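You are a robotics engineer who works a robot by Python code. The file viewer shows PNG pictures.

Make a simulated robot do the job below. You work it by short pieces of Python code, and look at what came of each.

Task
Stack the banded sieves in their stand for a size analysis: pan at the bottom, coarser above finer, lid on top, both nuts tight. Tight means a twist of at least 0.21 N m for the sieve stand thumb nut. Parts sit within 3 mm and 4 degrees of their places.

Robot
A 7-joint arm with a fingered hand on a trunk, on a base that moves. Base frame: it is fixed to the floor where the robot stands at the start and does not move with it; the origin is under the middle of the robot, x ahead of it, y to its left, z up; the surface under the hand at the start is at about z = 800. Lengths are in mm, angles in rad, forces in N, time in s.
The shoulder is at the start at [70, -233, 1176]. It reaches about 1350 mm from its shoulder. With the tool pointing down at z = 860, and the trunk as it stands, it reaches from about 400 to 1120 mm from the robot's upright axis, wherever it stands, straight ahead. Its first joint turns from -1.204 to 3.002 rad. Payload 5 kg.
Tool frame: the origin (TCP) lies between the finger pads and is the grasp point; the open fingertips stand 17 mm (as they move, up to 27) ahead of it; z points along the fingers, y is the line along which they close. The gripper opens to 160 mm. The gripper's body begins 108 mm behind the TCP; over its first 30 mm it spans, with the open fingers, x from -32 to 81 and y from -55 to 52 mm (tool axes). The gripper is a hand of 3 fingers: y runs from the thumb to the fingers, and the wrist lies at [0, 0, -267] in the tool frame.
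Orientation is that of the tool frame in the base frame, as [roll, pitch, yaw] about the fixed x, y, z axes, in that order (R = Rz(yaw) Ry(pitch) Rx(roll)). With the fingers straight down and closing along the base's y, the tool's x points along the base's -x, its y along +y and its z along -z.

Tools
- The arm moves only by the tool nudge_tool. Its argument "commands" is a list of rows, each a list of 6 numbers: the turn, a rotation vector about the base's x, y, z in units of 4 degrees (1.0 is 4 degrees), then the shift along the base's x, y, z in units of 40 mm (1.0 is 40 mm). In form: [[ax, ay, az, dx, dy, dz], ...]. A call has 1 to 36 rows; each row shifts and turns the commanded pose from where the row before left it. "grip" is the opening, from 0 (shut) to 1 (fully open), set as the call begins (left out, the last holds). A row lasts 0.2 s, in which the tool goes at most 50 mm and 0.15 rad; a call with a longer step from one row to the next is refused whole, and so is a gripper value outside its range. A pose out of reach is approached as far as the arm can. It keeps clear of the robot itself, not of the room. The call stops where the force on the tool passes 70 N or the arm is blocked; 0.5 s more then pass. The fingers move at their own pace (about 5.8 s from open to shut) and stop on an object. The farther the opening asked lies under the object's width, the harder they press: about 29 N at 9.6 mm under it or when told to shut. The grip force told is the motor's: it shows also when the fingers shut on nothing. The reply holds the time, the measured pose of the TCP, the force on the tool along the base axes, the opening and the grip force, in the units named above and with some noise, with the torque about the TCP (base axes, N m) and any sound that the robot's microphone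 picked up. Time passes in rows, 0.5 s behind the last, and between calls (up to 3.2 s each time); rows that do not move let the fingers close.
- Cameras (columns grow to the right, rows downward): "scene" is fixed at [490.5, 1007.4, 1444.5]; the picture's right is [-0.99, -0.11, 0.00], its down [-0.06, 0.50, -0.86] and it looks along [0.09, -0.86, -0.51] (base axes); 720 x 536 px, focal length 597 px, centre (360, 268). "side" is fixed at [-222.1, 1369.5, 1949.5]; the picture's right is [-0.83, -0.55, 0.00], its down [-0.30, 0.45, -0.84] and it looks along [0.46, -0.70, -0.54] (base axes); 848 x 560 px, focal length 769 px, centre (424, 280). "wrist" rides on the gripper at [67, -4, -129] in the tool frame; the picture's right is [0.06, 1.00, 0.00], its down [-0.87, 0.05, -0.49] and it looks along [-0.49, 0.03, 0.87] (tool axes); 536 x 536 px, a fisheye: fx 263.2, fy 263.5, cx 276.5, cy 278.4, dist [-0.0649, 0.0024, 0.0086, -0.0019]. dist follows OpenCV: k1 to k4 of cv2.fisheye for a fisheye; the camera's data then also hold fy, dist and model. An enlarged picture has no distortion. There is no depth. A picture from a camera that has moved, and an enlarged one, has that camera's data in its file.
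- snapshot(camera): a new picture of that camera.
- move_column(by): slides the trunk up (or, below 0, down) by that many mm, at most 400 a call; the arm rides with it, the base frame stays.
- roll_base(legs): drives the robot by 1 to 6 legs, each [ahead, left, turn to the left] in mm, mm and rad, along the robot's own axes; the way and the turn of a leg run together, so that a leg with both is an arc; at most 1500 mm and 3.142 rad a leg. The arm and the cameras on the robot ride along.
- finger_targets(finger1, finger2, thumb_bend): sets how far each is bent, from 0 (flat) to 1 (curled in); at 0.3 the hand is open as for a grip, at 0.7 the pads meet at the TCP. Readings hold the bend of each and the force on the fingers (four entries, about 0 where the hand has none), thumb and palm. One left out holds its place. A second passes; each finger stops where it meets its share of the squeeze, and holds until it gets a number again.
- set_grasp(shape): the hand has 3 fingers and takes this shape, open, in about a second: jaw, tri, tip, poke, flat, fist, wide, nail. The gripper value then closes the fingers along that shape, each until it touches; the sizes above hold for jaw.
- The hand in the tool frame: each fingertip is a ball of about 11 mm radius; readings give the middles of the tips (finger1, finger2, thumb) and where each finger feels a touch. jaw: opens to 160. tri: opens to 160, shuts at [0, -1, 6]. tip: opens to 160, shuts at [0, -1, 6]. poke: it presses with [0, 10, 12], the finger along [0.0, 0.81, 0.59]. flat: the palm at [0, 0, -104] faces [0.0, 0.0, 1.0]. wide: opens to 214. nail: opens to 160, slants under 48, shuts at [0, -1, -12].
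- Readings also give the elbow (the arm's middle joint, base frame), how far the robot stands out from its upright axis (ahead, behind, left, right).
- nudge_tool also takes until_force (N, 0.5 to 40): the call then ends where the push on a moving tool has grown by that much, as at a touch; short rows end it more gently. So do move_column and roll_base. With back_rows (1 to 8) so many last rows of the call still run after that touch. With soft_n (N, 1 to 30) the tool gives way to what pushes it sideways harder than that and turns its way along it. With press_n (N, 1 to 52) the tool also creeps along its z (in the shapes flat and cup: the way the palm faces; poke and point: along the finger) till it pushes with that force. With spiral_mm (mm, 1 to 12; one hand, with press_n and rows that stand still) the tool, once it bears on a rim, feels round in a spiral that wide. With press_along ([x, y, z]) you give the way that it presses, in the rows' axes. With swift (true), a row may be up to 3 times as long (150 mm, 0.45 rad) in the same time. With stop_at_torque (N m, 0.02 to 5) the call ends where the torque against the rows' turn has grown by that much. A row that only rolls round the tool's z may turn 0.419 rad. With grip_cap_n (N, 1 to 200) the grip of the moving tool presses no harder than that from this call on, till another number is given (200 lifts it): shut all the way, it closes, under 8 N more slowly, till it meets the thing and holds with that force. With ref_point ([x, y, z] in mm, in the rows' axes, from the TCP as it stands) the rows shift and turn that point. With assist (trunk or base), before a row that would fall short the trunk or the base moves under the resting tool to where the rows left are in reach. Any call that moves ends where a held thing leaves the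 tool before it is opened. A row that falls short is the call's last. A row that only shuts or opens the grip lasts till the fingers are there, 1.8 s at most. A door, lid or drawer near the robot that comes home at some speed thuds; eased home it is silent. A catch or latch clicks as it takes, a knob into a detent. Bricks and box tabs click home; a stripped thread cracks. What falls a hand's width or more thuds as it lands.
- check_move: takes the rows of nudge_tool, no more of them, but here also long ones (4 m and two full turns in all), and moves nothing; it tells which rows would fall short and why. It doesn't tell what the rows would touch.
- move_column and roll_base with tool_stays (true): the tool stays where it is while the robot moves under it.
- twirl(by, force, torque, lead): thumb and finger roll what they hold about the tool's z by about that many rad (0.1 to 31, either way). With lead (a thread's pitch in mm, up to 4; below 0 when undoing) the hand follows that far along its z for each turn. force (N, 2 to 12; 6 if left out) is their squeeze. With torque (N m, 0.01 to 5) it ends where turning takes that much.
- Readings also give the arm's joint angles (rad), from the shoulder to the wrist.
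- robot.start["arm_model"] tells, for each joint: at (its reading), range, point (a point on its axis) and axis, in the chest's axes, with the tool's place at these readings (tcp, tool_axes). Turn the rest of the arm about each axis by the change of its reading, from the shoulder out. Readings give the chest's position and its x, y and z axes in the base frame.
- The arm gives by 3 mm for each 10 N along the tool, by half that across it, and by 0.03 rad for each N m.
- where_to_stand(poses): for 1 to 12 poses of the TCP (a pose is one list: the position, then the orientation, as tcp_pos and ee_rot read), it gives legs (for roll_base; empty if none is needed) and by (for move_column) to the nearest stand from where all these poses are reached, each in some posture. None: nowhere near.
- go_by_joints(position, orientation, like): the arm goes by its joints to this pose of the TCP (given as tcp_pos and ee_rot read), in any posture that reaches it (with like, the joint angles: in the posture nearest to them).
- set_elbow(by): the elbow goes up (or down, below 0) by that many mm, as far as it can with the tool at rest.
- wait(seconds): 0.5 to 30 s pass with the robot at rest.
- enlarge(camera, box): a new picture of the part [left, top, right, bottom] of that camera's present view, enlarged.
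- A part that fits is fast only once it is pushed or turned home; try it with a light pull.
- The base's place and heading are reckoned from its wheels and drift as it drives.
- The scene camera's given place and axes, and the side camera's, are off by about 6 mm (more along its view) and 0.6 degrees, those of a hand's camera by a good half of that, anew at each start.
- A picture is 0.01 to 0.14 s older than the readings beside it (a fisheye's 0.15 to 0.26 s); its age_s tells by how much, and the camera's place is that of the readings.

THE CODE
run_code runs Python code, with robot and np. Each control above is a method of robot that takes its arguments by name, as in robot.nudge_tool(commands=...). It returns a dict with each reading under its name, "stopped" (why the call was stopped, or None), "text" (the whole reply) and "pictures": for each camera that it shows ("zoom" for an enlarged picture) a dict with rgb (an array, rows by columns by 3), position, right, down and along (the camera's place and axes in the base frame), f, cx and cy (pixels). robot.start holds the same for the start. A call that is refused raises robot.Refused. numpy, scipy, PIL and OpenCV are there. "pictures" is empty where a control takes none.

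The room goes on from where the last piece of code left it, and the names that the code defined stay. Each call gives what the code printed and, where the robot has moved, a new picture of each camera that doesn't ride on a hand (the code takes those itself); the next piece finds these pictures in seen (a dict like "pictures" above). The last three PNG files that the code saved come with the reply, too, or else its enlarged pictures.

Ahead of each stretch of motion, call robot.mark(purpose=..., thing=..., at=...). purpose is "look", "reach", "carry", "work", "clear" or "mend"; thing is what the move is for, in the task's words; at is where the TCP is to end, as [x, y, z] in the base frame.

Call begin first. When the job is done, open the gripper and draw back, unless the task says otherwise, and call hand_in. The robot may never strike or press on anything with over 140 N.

Request:
begin()

```text
The code runs in /workdir/runs/start0.
t: 0.0
tcp_pos: [604.2, -343.2, 1234.5]
ee_rot: [-3.141, 0.001, -3.141]
force: [-0.8, 0.6, 0.3]
torque: [0.02, 0.01, -0.01]
finger_gap: 159.8
gripper_force: 0.1
shape: jaw
bend: [0.3, 0.3, 0.3]
finger forces: [0.1, 0.1, 0.0, 0.0, 0.0, 0.0]
fingertips: [[14.9, 89.9, 6.7], [-16.3, 90.1, 7.0], [-0.1, -92.3, 5.1]]
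joint angles: [-0.18, 2.564, 0.475, 1.99, -1.145, 0.904, 0.976]
elbow: [185.2, -524.9, 1640.7]
trunk travel left (down, up): [-566.0, 374.0]
robot x, y, heading: [1.7, -1.8, 0.003]
stands out: [669.0, 280.0, 280.0, 630.0]
chest position: [2.0, -4.5, 1174.9]
chest axes: [[1.0, 0.0, -0.0027], [0.0, 1.0, 0.0041], [0.0027, -0.0041, 1.0]]
at 0 s; pictures: scene, side
```

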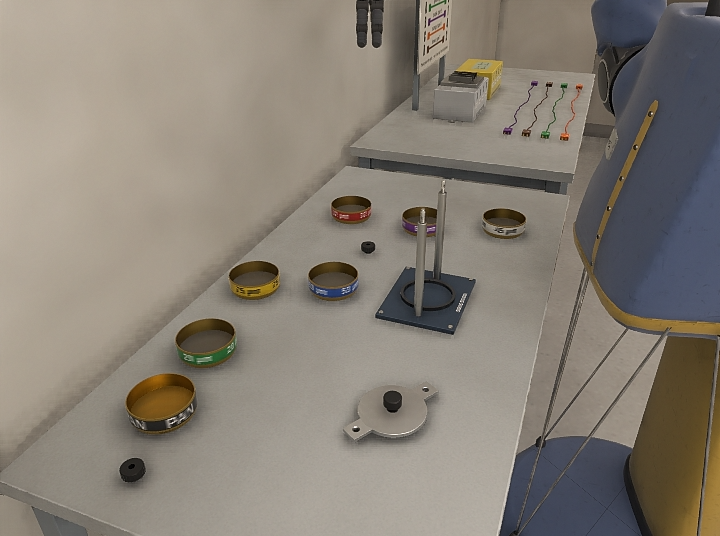

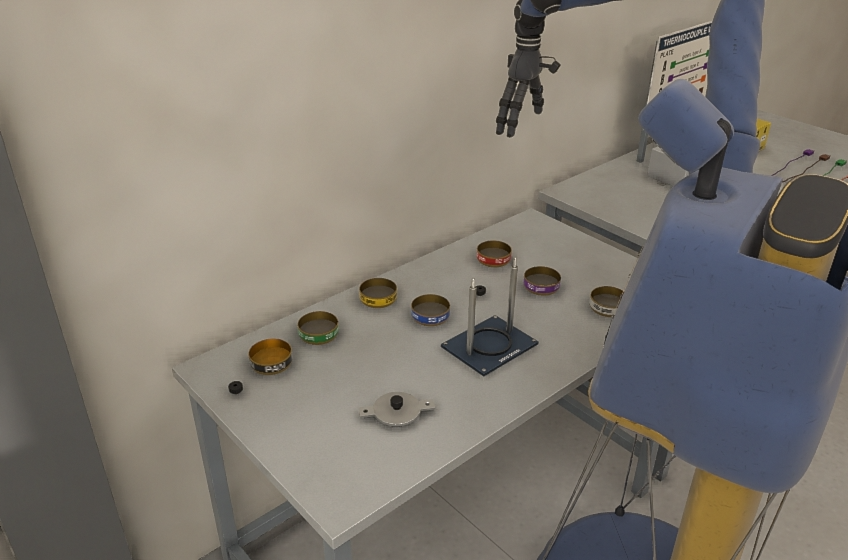

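```python
from PIL import Image
import cv2
print(robot.start.keys())
print(robot.start['arm_model'])
def zoom(cam, box, name=None):
    r = robot.enlarge(camera=cam, box=box)
    p = r['pictures']['zoom']
    if name: Image.fromarray(p['rgb']).save(name)
    return p
items = {'red':(351,210),'purple':(421,221),'white':(504,223),'yellow':(254,280),'blue':(333,281),'green':(206,343),'pan':(162,403)}
ims=[]
Z={}
for k,(u,v) in items.items():
    p=zoom('scene',[u-45,v-40,u+45,v+40]); Z['scene',k]=p
    print(k,p['rgb'].shape,{a:b for a,b in p.items() if a!='rgb'})
    ims.append(cv2.resize(p['rgb'],(540,480)))
ims.append(np.zeros_like(ims[0]))
Image.fromarray(np.vstack([np.hstack(ims[:2]),np.hstack(ims[2:4])])).save('a.png')
Image.fromarray(np.vstack([np.hstack(ims[4:6]),np.hstack(ims[6:8])])).save('b.png')
r=robot.snapshot(camera='wrist'); w0=r['pictures']['wrist']; Image.fromarray(w0['rgb']).save('w.png')
print({a:b for a,b in w0.items() if a!='rgb'})
```

```text
dict_keys(['stopped', 'text', 't', 'tcp_pos', 'ee_rot', 'force', 'torque', 'finger_gap', 'gripper_force', 'shape', 'bend', 'finger forces', 'fingertips', 'joint angles', 'elbow', 'trunk travel left (down, up)', 'robot x, y, heading', 'stands out', 'chest position', 'chest axes', 'pictures', 'arm_model'])
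{'at': [-0.17907, 2.56319, 0.47403, 1.9895, -1.14563, 0.90426, 0.97599], 'range': [[-1.15192, 2.96706], [-0.40143, 2.56563], [-2.56563, 2.56563], [0.03491, 2.51327], [-1.46608, 1.46608], [-2.00713, 2.00713], [-3.00197, 3.00197]], 'point': [[66.8, -140.4, 1.3], [66.8, -228.4, 1.7], [91.5, -319.9, 140.9], [184.0, -519.1, 469.2], [534.2, -290.0, 390.5], [595.8, -331.9, 332.9], [596.0, -332.4, 277.9]], 'axis': [[0.0, -1.0, 0.0041], [-0.9845, 0.0007, 0.1755], [0.1469, -0.5434, 0.8265], [-0.3641, 0.7473, 0.5559], [0.5082, -0.3409, 0.7909], [0.5608, 0.8279, -0.0036], [0.0047, -0.0075, -1.0]], 'slides': [False, False, False, False, False, False, False], 'tcp': [597.0, -333.9, 66.2], 'tool_axes': [[-1.0, 0.0006, -0.0047], [0.0007, 1.0, -0.0075], [0.0047, -0.0075, -1.0]]}
red (536, 720, 3) {'position': array([ 490.5, 1007.4, 1444.5]), 'right': array([-0.994 , -0.1095,  0.    ]), 'down': array([-0.0556,  0.5049, -0.8614]), 'along': array([ 0.0943, -0.8562, -0.508 ]), 'f': 3997.7, 'cx': 420.3, 'cy': 656.6, 'age_s': 0.032}
purple (536, 720, 3) {'position': array([ 490.5, 1007.4, 1444.5]), 'right': array([-0.994 , -0.1095,  0.    ]), 'down': array([-0.0556,  0.5049, -0.8614]), 'along': array([ 0.0943, -0.8562, -0.508 ]), 'f': 3997.7, 'cx': -48.7, 'cy': 582.9, 'age_s': 0.032}
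white (536, 720, 3) {'position': array([ 490.5, 1007.4, 1444.5]), 'right': array([-0.994 , -0.1095,  0.    ]), 'down': array([-0.0556,  0.5049, -0.8614]), 'along': array([ 0.0943, -0.8562, -0.508 ]), 'f': 3997.7, 'cx': -604.8, 'cy': 569.5, 'age_s': 0.032}
yellow (536, 720, 3) {'position': array([ 490.5, 1007.4, 1444.5]), 'right': array([-0.994 , -0.1095,  0.    ]), 'down': array([-0.0556,  0.5049, -0.8614]), 'along': array([ 0.0943, -0.8562, -0.508 ]), 'f': 3997.7, 'cx': 1070.2, 'cy': 187.6, 'age_s': 0.032}
blue (536, 720, 3) {'position': array([ 490.5, 1007.4, 1444.5]), 'right': array([-0.994 , -0.1095,  0.    ]), 'down': array([-0.0556,  0.5049, -0.8614]), 'along': array([ 0.0943, -0.8562, -0.508 ]), 'f': 3997.7, 'cx': 540.9, 'cy': 180.9, 'age_s': 0.032}
green (536, 720, 3) {'position': array([ 490.5, 1007.4, 1444.5]), 'right': array([-0.994 , -0.1095,  0.    ]), 'down': array([-0.0556,  0.5049, -0.8614]), 'along': array([ 0.0943, -0.8562, -0.508 ]), 'f': 3997.7, 'cx': 1391.8, 'cy': -234.5, 'age_s': 0.032}
pan (536, 720, 3) {'position': array([ 490.5, 1007.4, 1444.5]), 'right': array([-0.994 , -0.1095,  0.    ]), 'down': array([-0.0556,  0.5049, -0.8614]), 'along': array([ 0.0943, -0.8562, -0.508 ]), 'f': 3997.7, 'cx': 1686.6, 'cy': -636.5, 'age_s': 0.032}
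{'position': array([ 535.7, -347.2, 1364.6]), 'right': array([-5.960e-02,  9.982e-01,  8.000e-04]), 'down': array([0.8698, 0.0515, 0.4907]), 'along': array([ 0.4898,  0.03  , -0.8714]), 'f': 263.2, 'cx': 276.5, 'cy': 278.4, 'fy': 263.5, 'dist': array([-0.0649,  0.0024,  0.0086, -0.0019]), 'model': 'fisheye', 'age_s': 0.24}
at 0 s; pictures: a.png, b.png, w.png
```

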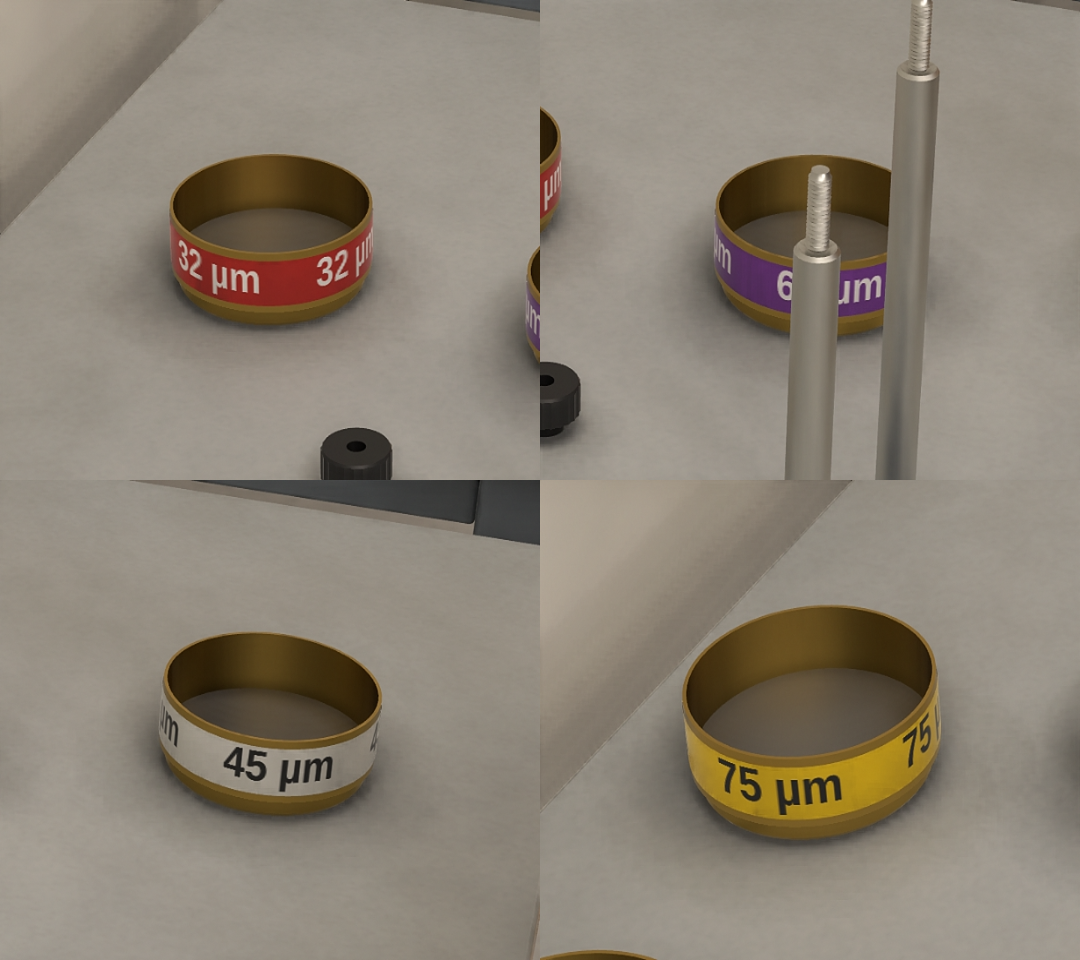

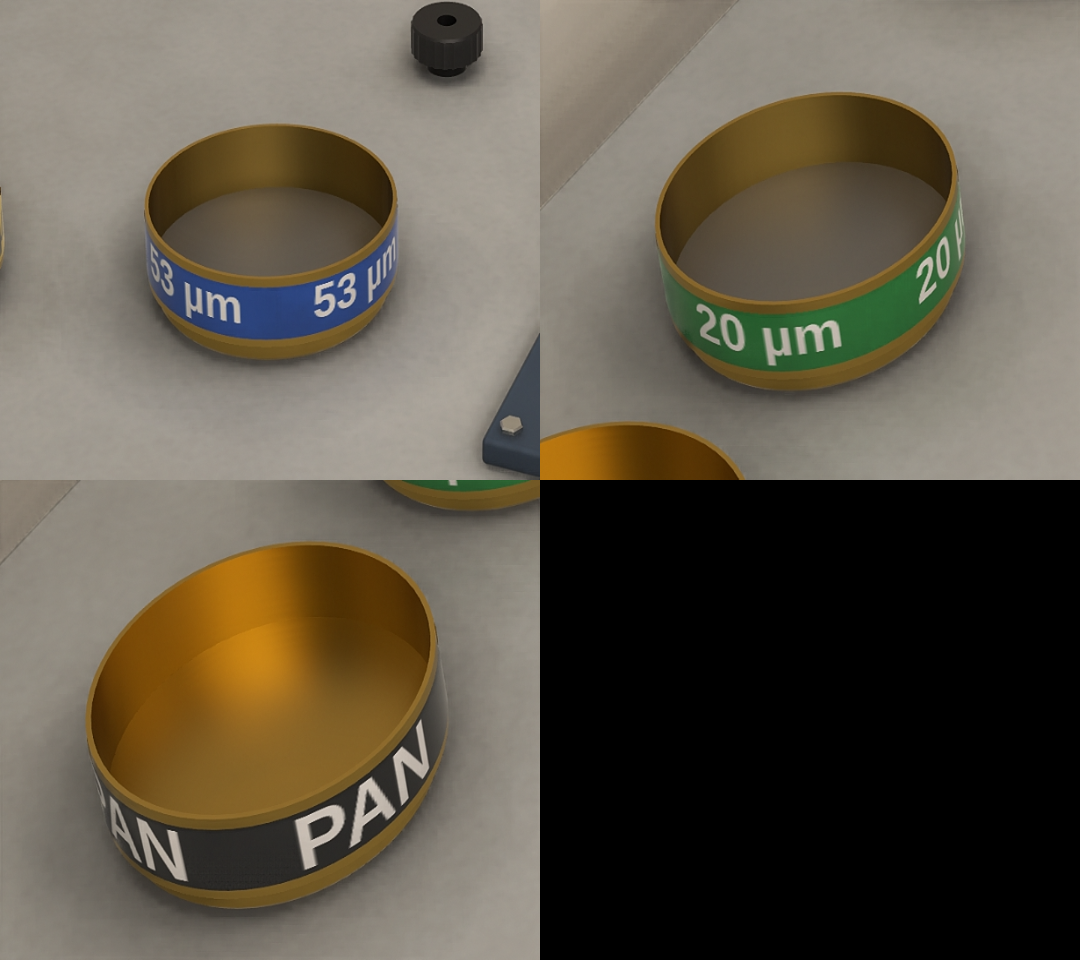

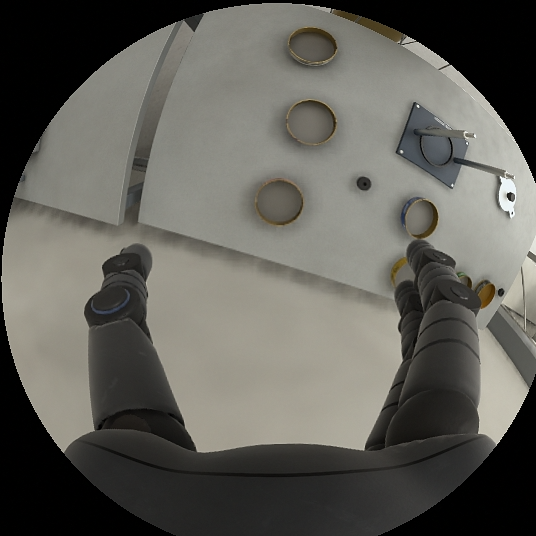

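```python
items2 = {'red':(494,253),'purple':(542,280),'white':(607,301),'yellow':(378,292),'blue':(430,309),'green':(318,327),'pan':(270,356)}
ims=[]
for k,(u,v) in items2.items():
    p=zoom('side',[u-45,v-35,u+45,v+35]); Z['side',k]=p
    ims.append(cv2.resize(p['rgb'],(636,420)))
Image.fromarray(np.vstack([np.hstack(ims[:2]),np.hstack(ims[2:4])])).save('a.png')
Z['scene','stand']=zoom('scene',[340,170,520,345]); Z['side','stand']=zoom('side',[430,250,550,380])
Image.fromarray(Z['scene','stand']['rgb']).resize((1440,1072)).save('b.png')
Image.fromarray(Z['side','stand']['rgb']).resize((1696,1120)).save('c.png')
```

```text
at 0 s; pictures: a.png, b.png, c.png
```

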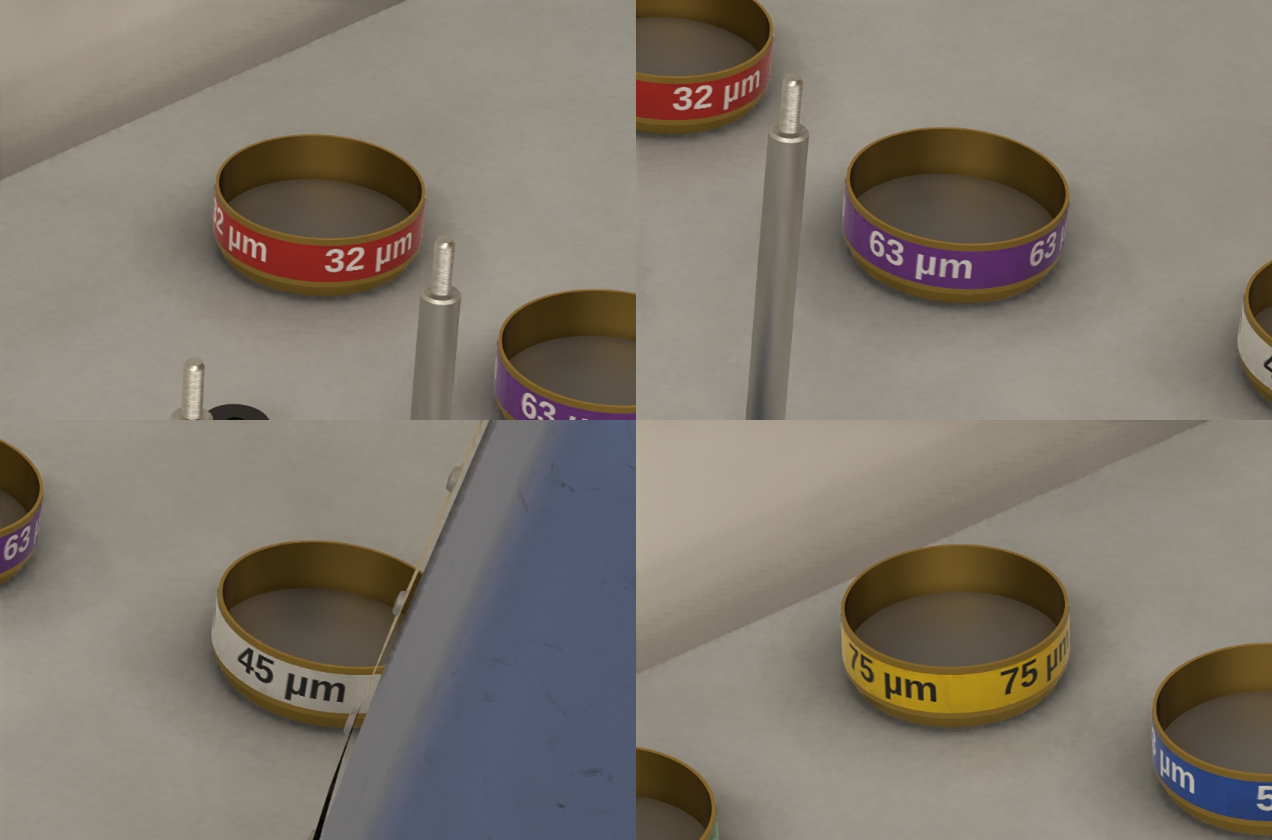

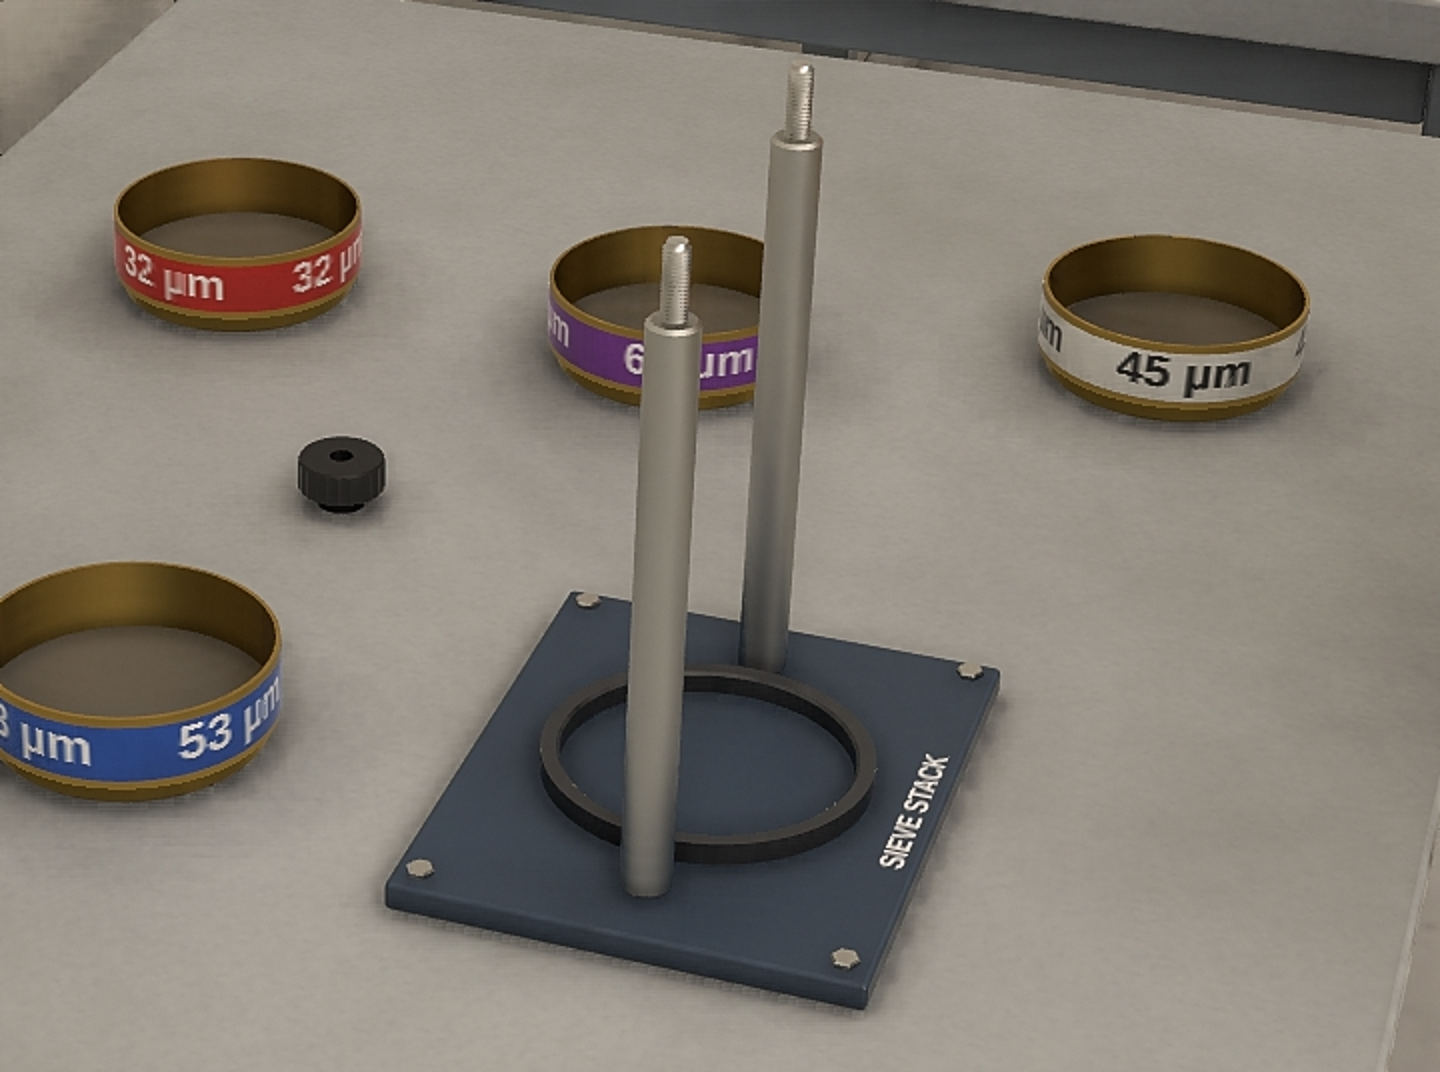

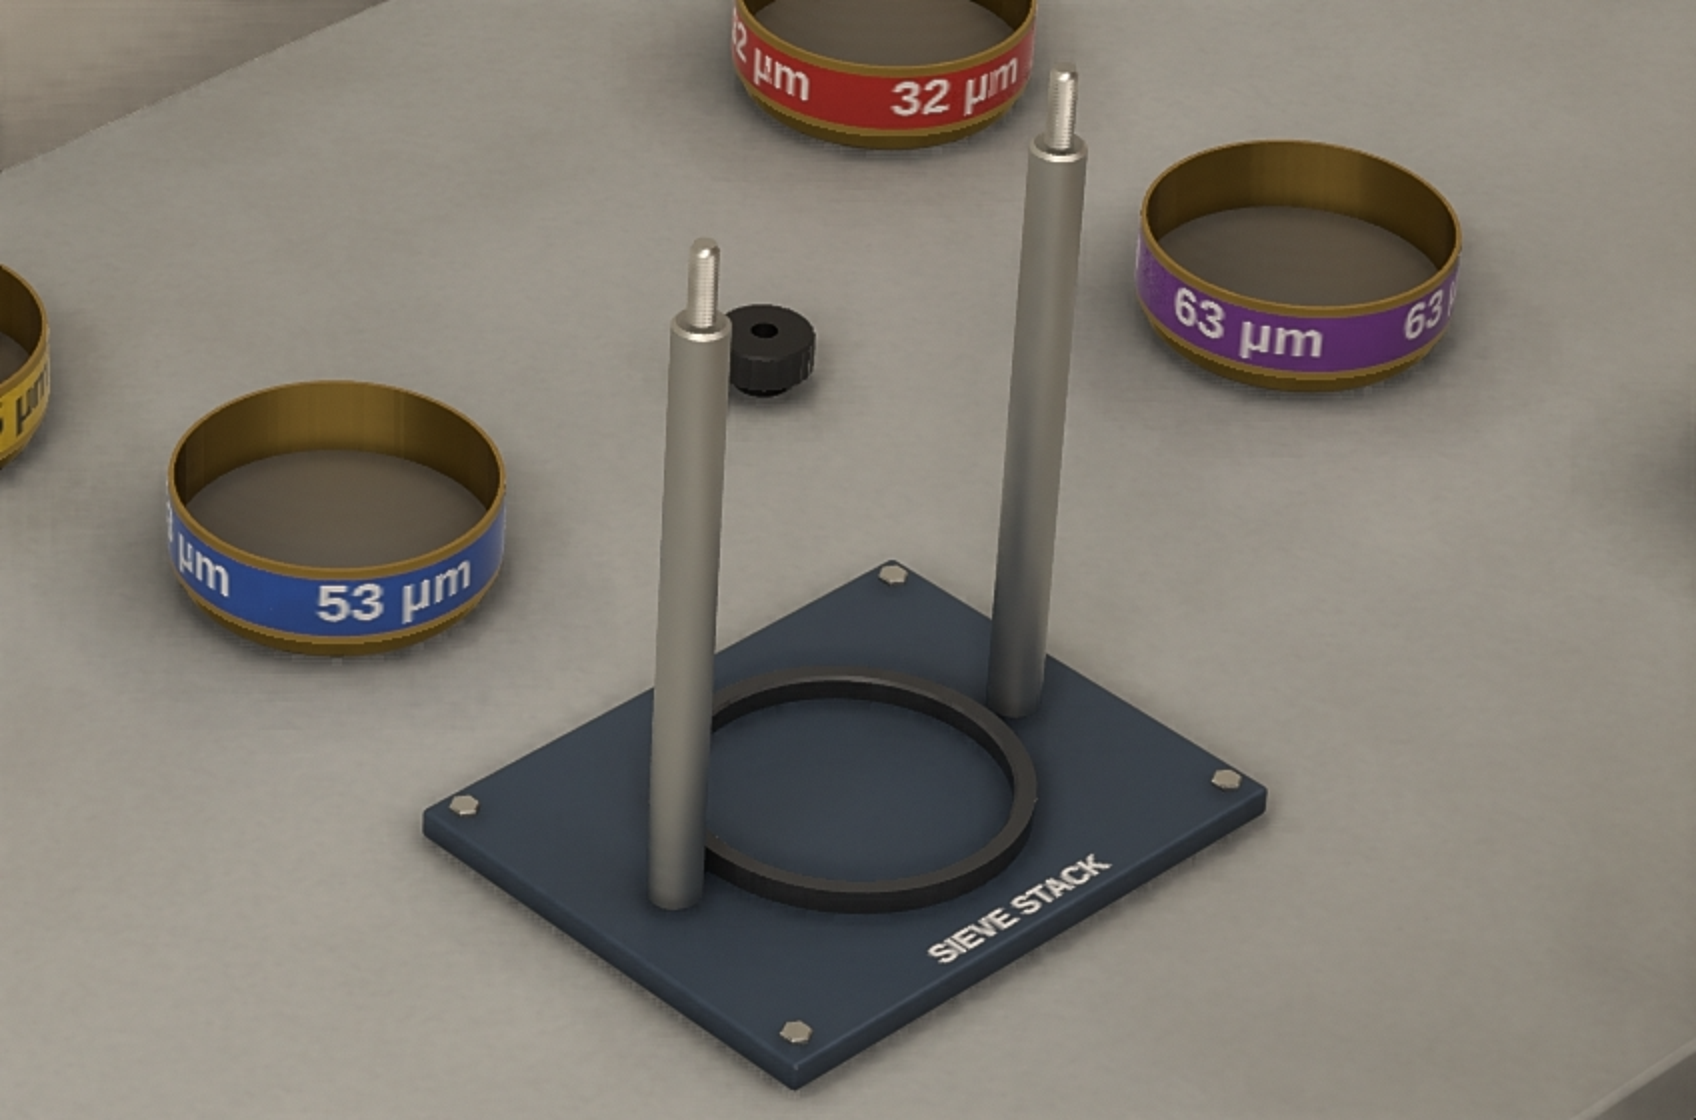

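```python
Z['scene','lid']=zoom('scene',[331,366,451,455]); Z['side','lid']=zoom('side',[345,375,451,445])
Z['scene','nutA']=zoom('scene',[103,448,163,493]); Z['side','nutA']=zoom('side',[206,367,266,407])
Z['scene','nutB']=zoom('scene',[338,225,398,270]); Z['side','nutB']=zoom('side',[450,271,510,311])
Image.fromarray(Z['scene','lid']['rgb']).resize((1440,1072)).save('a.png')
Image.fromarray(Z['side','lid']['rgb']).resize((1696,1120)).save('b.png')
def pad(a,h=560,w=848):
    o=np.zeros((h,w,3),np.uint8);o[:a.shape[0],:a.shape[1]]=a;return o
Image.fromarray(np.vstack([np.hstack([pad(Z['scene',n]['rgb']),Z['side',n]['rgb']]) for n in ('nutA','nutB')])).save('c.png')
```

```text
at 0 s; pictures: a.png, b.png, c.png
```

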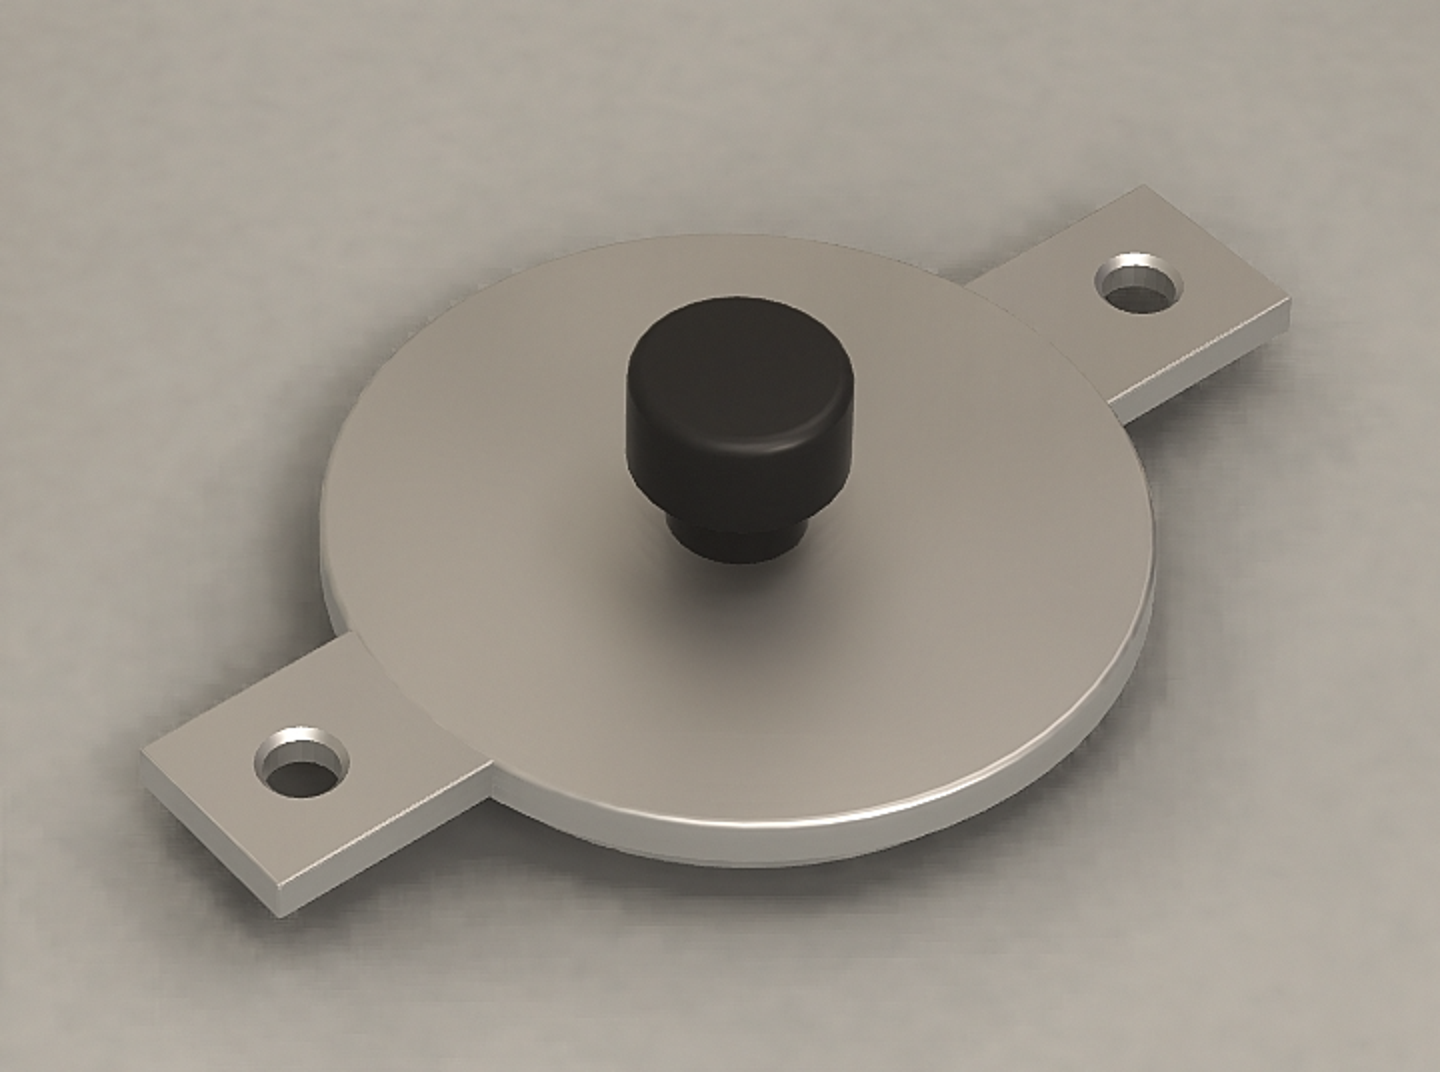

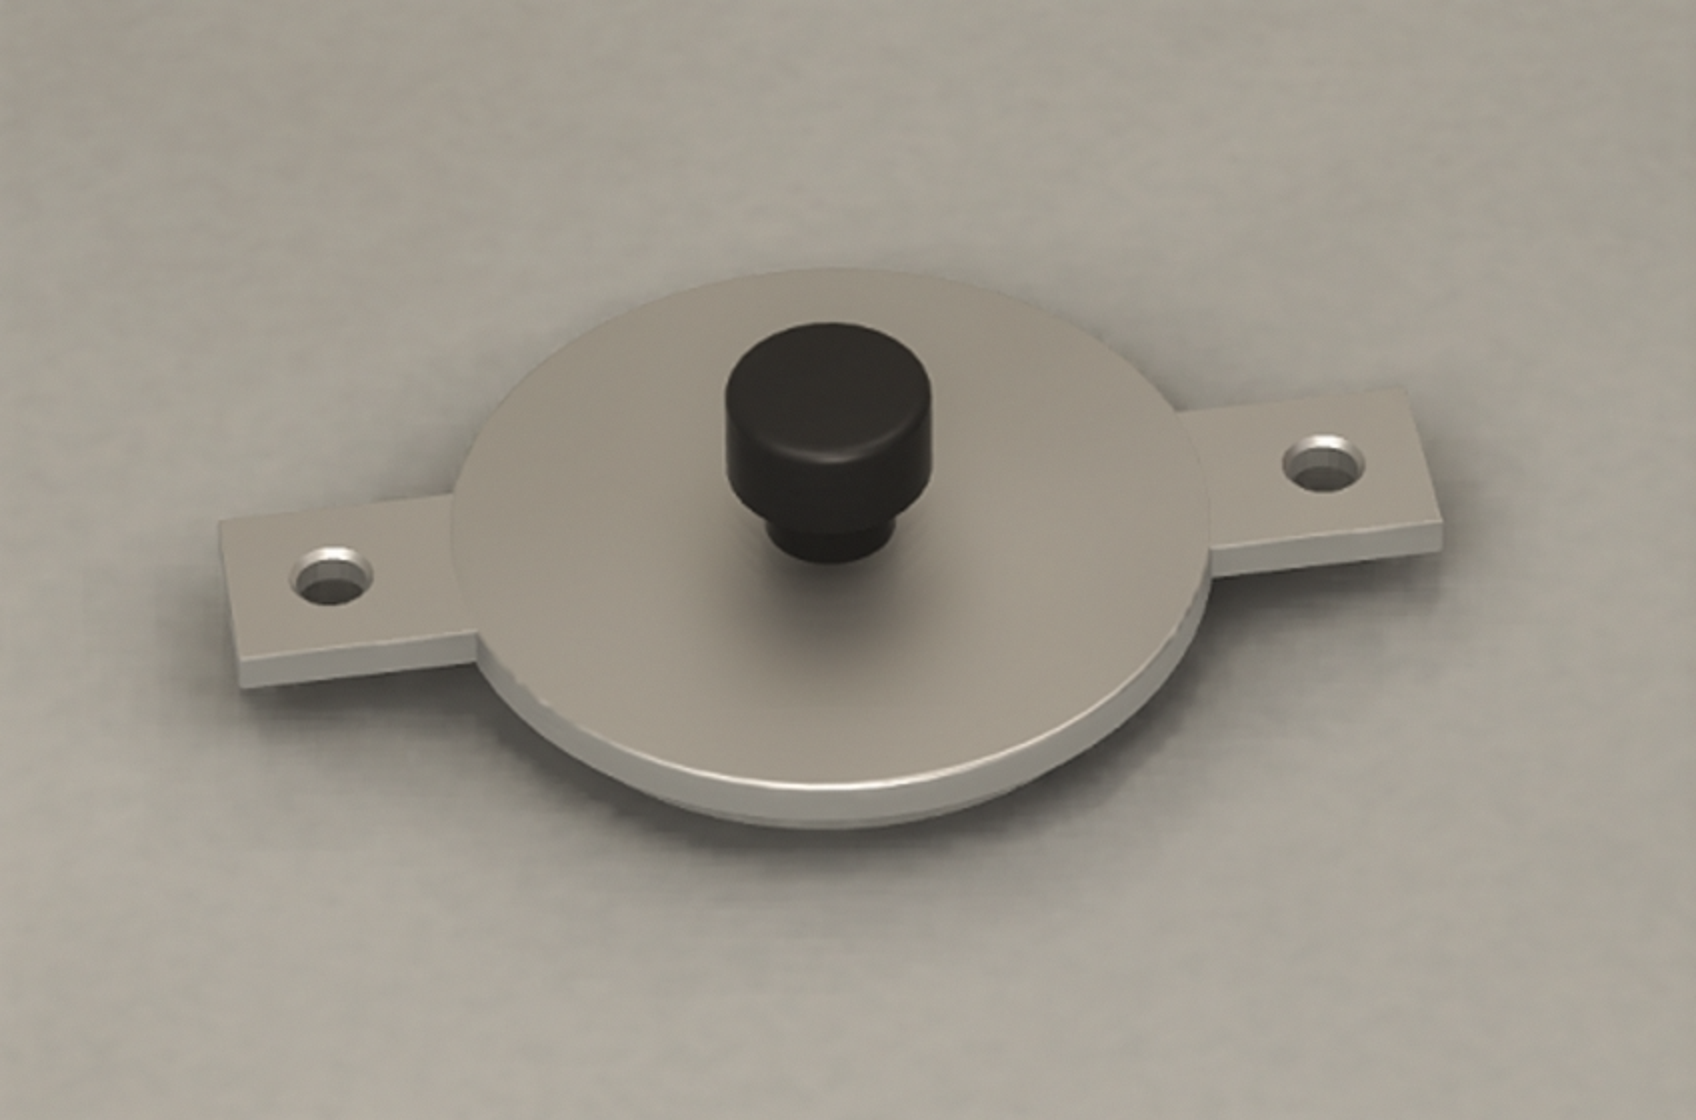

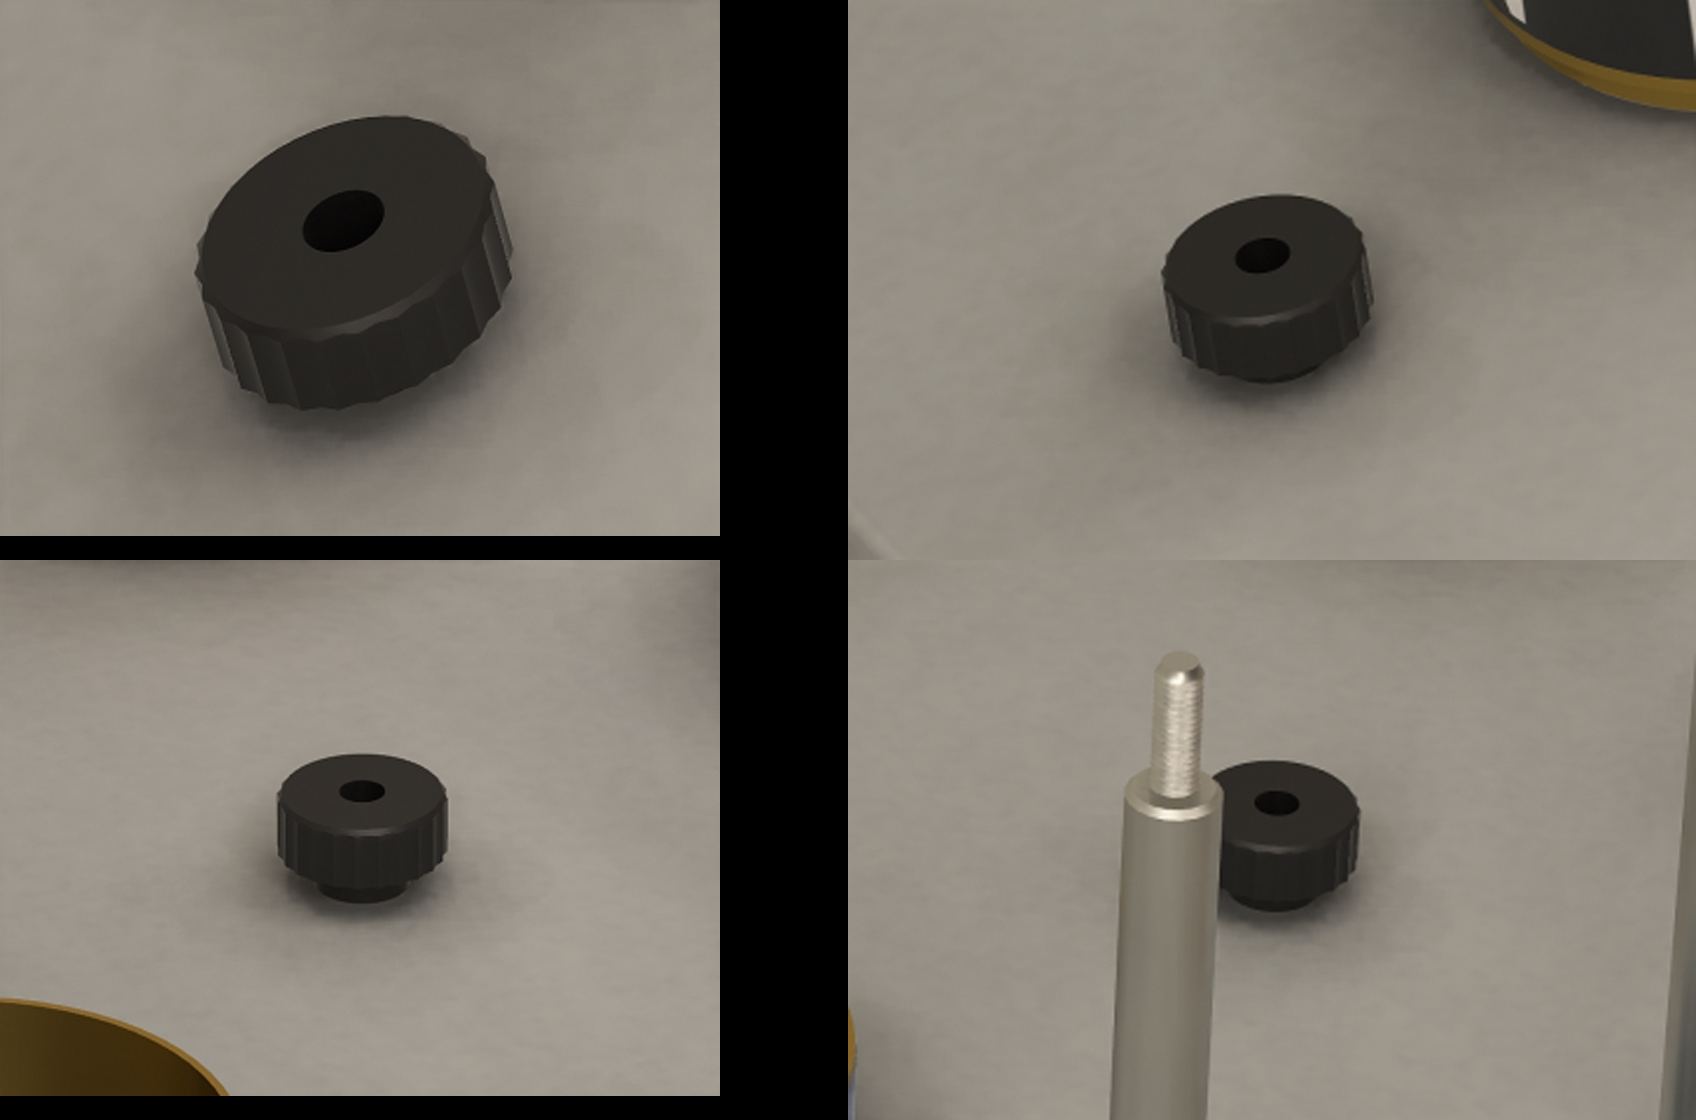

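```python
from scipy.spatial.transform import Rotation as Rot
from scipy.optimize import least_squares
np.set_printoptions(precision=2,suppress=True,linewidth=160)
def camR(p):
    M=np.array([p['right'],p['down'],p['along']],float).T
    U,_,Vt=np.linalg.svd(M); return U@Vt
def ray(p,u,v):
    d=camR(p)@np.array([(u-p['cx'])/p['f'],(v-p['cy'])/p['f'],1]); return np.array(p['position'],float),d/np.linalg.norm(d)
def onz(p,u,v,z):
    o,d=ray(p,u,v); return o+d*(z-o[2])/d[2]
def tri(*rs):
    A=np.zeros((3,3));b=np.zeros(3)
    for o,d in rs:
        M=np.eye(3)-np.outer(d,d);A+=M;b+=M@o
    X=np.linalg.solve(A,b)
    return X,[round(float(np.linalg.norm(np.cross(X-o,d))),2) for o,d in rs]
def proj(p,X):
    X=np.atleast_2d(X); c=(X-p['position'])@camR(p)
    if p.get('model')=='fisheye':
        r=np.hypot(c[:,0],c[:,1]);th=np.arctan2(r,c[:,2]);k=p['dist']
        td=th*(1+k[0]*th**2+k[1]*th**4+k[2]*th**6+k[3]*th**8)
        return np.c_[p['cx']+p['f']*td*c[:,0]/r,p['cy']+p['fy']*td*c[:,1]/r]
    return np.c_[p['cx']+p['f']*c[:,0]/c[:,2],p['cy']+p['f']*c[:,1]/c[:,2]]
pts={'studL':((677,241),(705,245)),'studR':((801,64),(1064,68)),'shL':((673,321),(701,324)),'shR':((797,138),(1059,146)),
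'b1':((588,598),(893,572)),'b2':((970,668),(1226,777)),'b3':((845,956),(795,1030)),'b4':((419,866),(464,803))}
for k,(a,b) in pts.items():
    print(k,*tri(ray(Z['scene','stand'],a[0]/2,a[1]/2),ray(Z['side','stand'],b[0]/2,b[1]/2)))
pts2={'h1':((301,762),(331,576)),'h2':((1139,282),(1323,463)),'knob':((740,370),(829,388))}
for k,(a,b) in pts2.items():
    print(k,*tri(ray(Z['scene','lid'],a[0]/2,a[1]/2),ray(Z['side','lid'],b[0]/2,b[1]/2)))
print('nutA',*tri(ray(Z['scene','nutA'],343.5,221),ray(Z['side','nutA'],1262-848,255)))
print('nutB',*tri(ray(Z['scene','nutB'],362,791-560),ray(Z['side','nutB'],1276-848,803-560)))
for k,b in {'red':[234,157,324,247],'purple':[266,77,356,167],'white':[268,2,358,92],'stand':[385,90,525,230],'nutB':[334,154,394,214],'blue':[380,178,460,258]}.items():
    Z['w0',k]=zoom('wrist',b)
print({a:b for a,b in Z['w0','red'].items() if a!='rgb'})
Image.fromarray(np.vstack([np.hstack([Z['w0',k]['rgb'] for k in ks]) for ks in (('red','purple','white'),('stand','nutB','blue'))])).save('a.png')
```

```text
studL [ 486.37   93.59 1025.48] [2.55, 2.55]
studR [ 451.44  -40.06 1024.19] [2.4, 2.4]
shL [ 486.12   94.6  1001.71] [2.46, 2.46]
shR [ 450.89  -39.18 1000.19] [2.19, 2.19]
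b1 [508.43 -67.88 817.42] [3.08, 3.08]
b2 [381.62 -32.34 818.28] [1.73, 1.73]
b3 [425.83 136.5  821.12] [1.96, 1.96]
b4 [552.41 101.3  820.41] [3.29, 3.29]
h1 [562.18 407.72 830.16] [2.55, 2.55]
h2 [466.53 311.5  826.2 ] [1.99, 1.99]
knob [514.88 358.49 850.11] [2.38, 2.38]
nutA [831.43 521.48 854.24] [4.55, 4.55]
nutB [ 601.46 -153.82  821.63] [3.89, 3.89]
{'position': array([ 535.7, -347.2, 1364.6]), 'right': array([-0.06,  1.  ,  0.  ]), 'down': array([0.87, 0.05, 0.49]), 'along': array([ 0.49,  0.03, -0.87]), 'f': 1365.2, 'cx': 253.1, 'cy': 699.5, 'age_s': 0.24}
at 0 s; pictures: a.png
```

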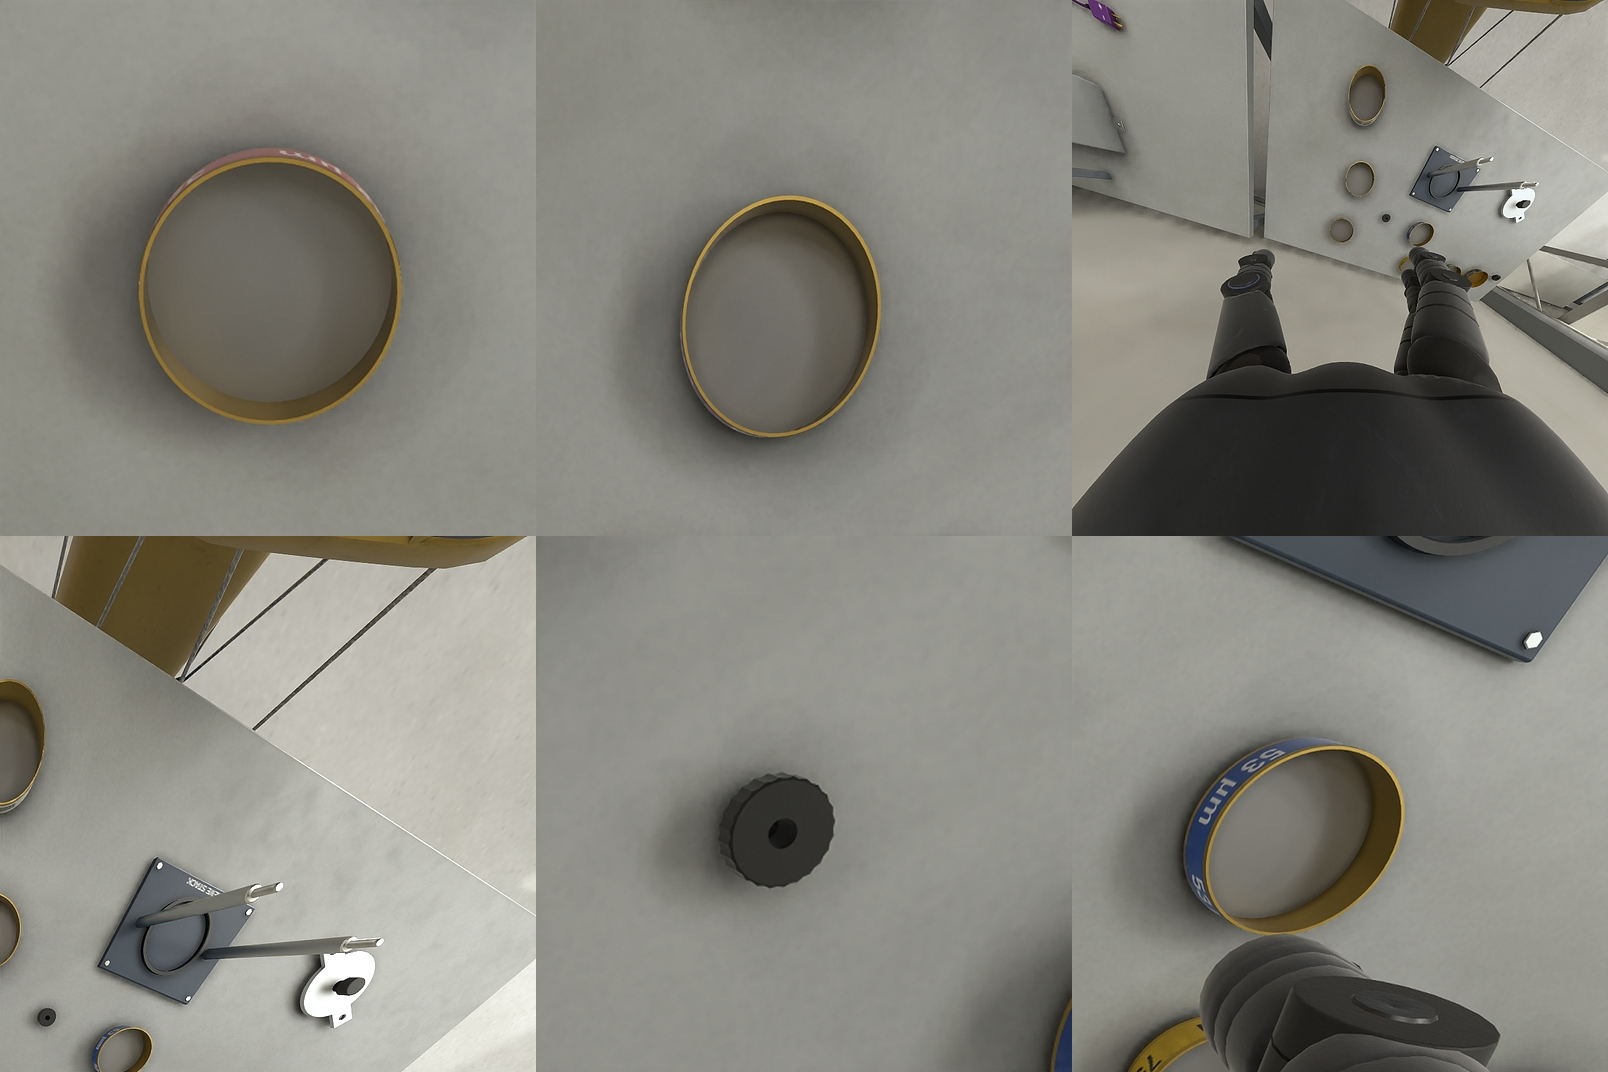

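```python
from scipy.ndimage import map_coordinates, gaussian_filter, gaussian_filter1d
def circ(C,R,a): return np.c_[C[0]+R*np.cos(a),C[1]+R*np.sin(a),np.full(len(a),C[2])]
def chan(p,kind):
    im=p['rgb'].astype(float)
    if kind=='brass': return gaussian_filter(im[...,0]-im[...,2],0.7)
    if kind=='R': return gaussian_filter(im[...,0],0.7)
    if kind=='B': return gaussian_filter(im[...,2],0.7)
    return gaussian_filter(im.mean(2),0.7)
def edges(p,C,R,a,ch,sign,s,thr=2):
    q=proj(p,circ(C,R,a)); q2=proj(p,circ(C,R,a+0.01)); t=q2-q; n=np.c_[t[:,1],-t[:,0]]; n/=np.linalg.norm(n,axis=1)[:,None]
    qo=proj(p,circ(C,R*1.02,a)); n*=np.sign(((qo-q)*n).sum(1))[:,None]
    ss=np.arange(-s,s+.01,0.25); P=q[:,None]+n[:,None]*ss[None,:,None]
    v=map_coordinates(ch,[P[...,1]-.5,P[...,0]-.5],order=1,mode='nearest')
    g=gaussian_filter1d(v,2,axis=1,order=1)*4
    g=np.abs(g) if sign==0 else g*sign
    i=g.argmax(1); E=P[np.arange(len(a)),i]; H,W=ch.shape
    ok=(g.max(1)>thr)&(i>0)&(i<len(ss)-1)&(E[:,0]>3)&(E[:,1]>3)&(E[:,0]<W-3)&(E[:,1]<H-3)
    return E[ok]
def back(p,E,z):
    d=np.c_[(E[:,0]-p['cx'])/p['f'],(E[:,1]-p['cy'])/p['f'],np.ones(len(E))]@camR(p).T
    return p['position']+d*((z-p['position'][2])/d[:,2])[:,None]
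def fitc(p,C,R,kind,sign,ss=(14,6,3),a=None,thr=2,fixR=False):
    C=np.array(C,float); ch=chan(p,kind)
    if a is None: a=np.linspace(0,2*np.pi,120,endpoint=False)
    for s in ss:
        E=edges(p,C,R,a,ch,sign,s,thr); X=back(p,E,C[2])
        f=lambda x:np.hypot(X[:,0]-x[0],X[:,1]-x[1])-(R if fixR else x[2])
        o=least_squares(f,[C[0],C[1],R],loss='cauchy',f_scale=0.3); C[:2]=o.x[:2]
        if not fixR: R=o.x[2]
    res=f(o.x); ok=np.abs(res)<0.5
    return C,R,E[ok],res[ok].std()
def draw(p,Es,sc=1):
    im=cv2.resize(p['rgb'],None,fx=sc,fy=sc).copy()
    for E,c in zip(Es,[(0,255,0),(255,0,0),(0,128,255),(255,0,255),(0,255,255),(255,255,0)]*3):
        for e in E: cv2.circle(im,(int(e[0]*sc),int(e[1]*sc)),1,c,-1)
    return im
# initial rim centres in the zoom pictures
def init_rim(p):
    im=p['rgb'].astype(float); m=((im[...,0]-im[...,2])>0.42*im[...,0])&(im[...,1]>0.55*im[...,0])
    sat=(im.max(2)-im.min(2))>0.35*im.max(2)
    n,l,st,c=cv2.connectedComponentsWithStats(cv2.morphologyEx(m.astype(np.uint8),cv2.MORPH_CLOSE,np.ones((5,5))))
    return m
cen={('scene','red'):(271,203),('scene','purple'):(822-540,208),('scene','white'):(272,686-480),('scene','yellow'):(810-540,682-480),('scene','blue'):(271,201),('scene','green'):(807-540,197),('scene','pan'):(262,681-480)}
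RIM={};ims=[];P0={}
for (c,k),(u,v) in cen.items():
    p=Z[c,k]; C=onz(p,u*720/540,v*536/480,835)
    C,R,E,sd=fitc(p,C,44,'R',1,ss=(14,8,4)); P0[k]=C
    print(c,k,C,R,len(E),sd); ims.append(draw(p,[E]))
ims.append(ims[0]*0)
Image.fromarray(np.vstack([np.hstack(ims[:2]),np.hstack(ims[2:4])])).save('a.png')
```

```text
scene red [ 659.21 -327.02  835.  ] 47.98123663425428 98 0.26835710378335337
scene purple [ 481.57 -279.11  835.  ] 48.39984915496467 56 0.2558657953413529
scene white [ 291.9  -290.81  835.  ] 48.31639312502431 102 0.27649217216268646
scene yellow [810.27  23.35 835.  ] 47.81627922022825 115 0.2441994165035378
scene blue [653.76   9.43 835.  ] 47.95453561188735 117 0.25016418850859395
scene green [838.51 230.96 835.  ] 47.83351565674813 111 0.2079730350547867
scene pan [856.01 379.99 835.  ] 47.92859923735582 98 0.16673227119597098
at 0 s; pictures: a.png
```

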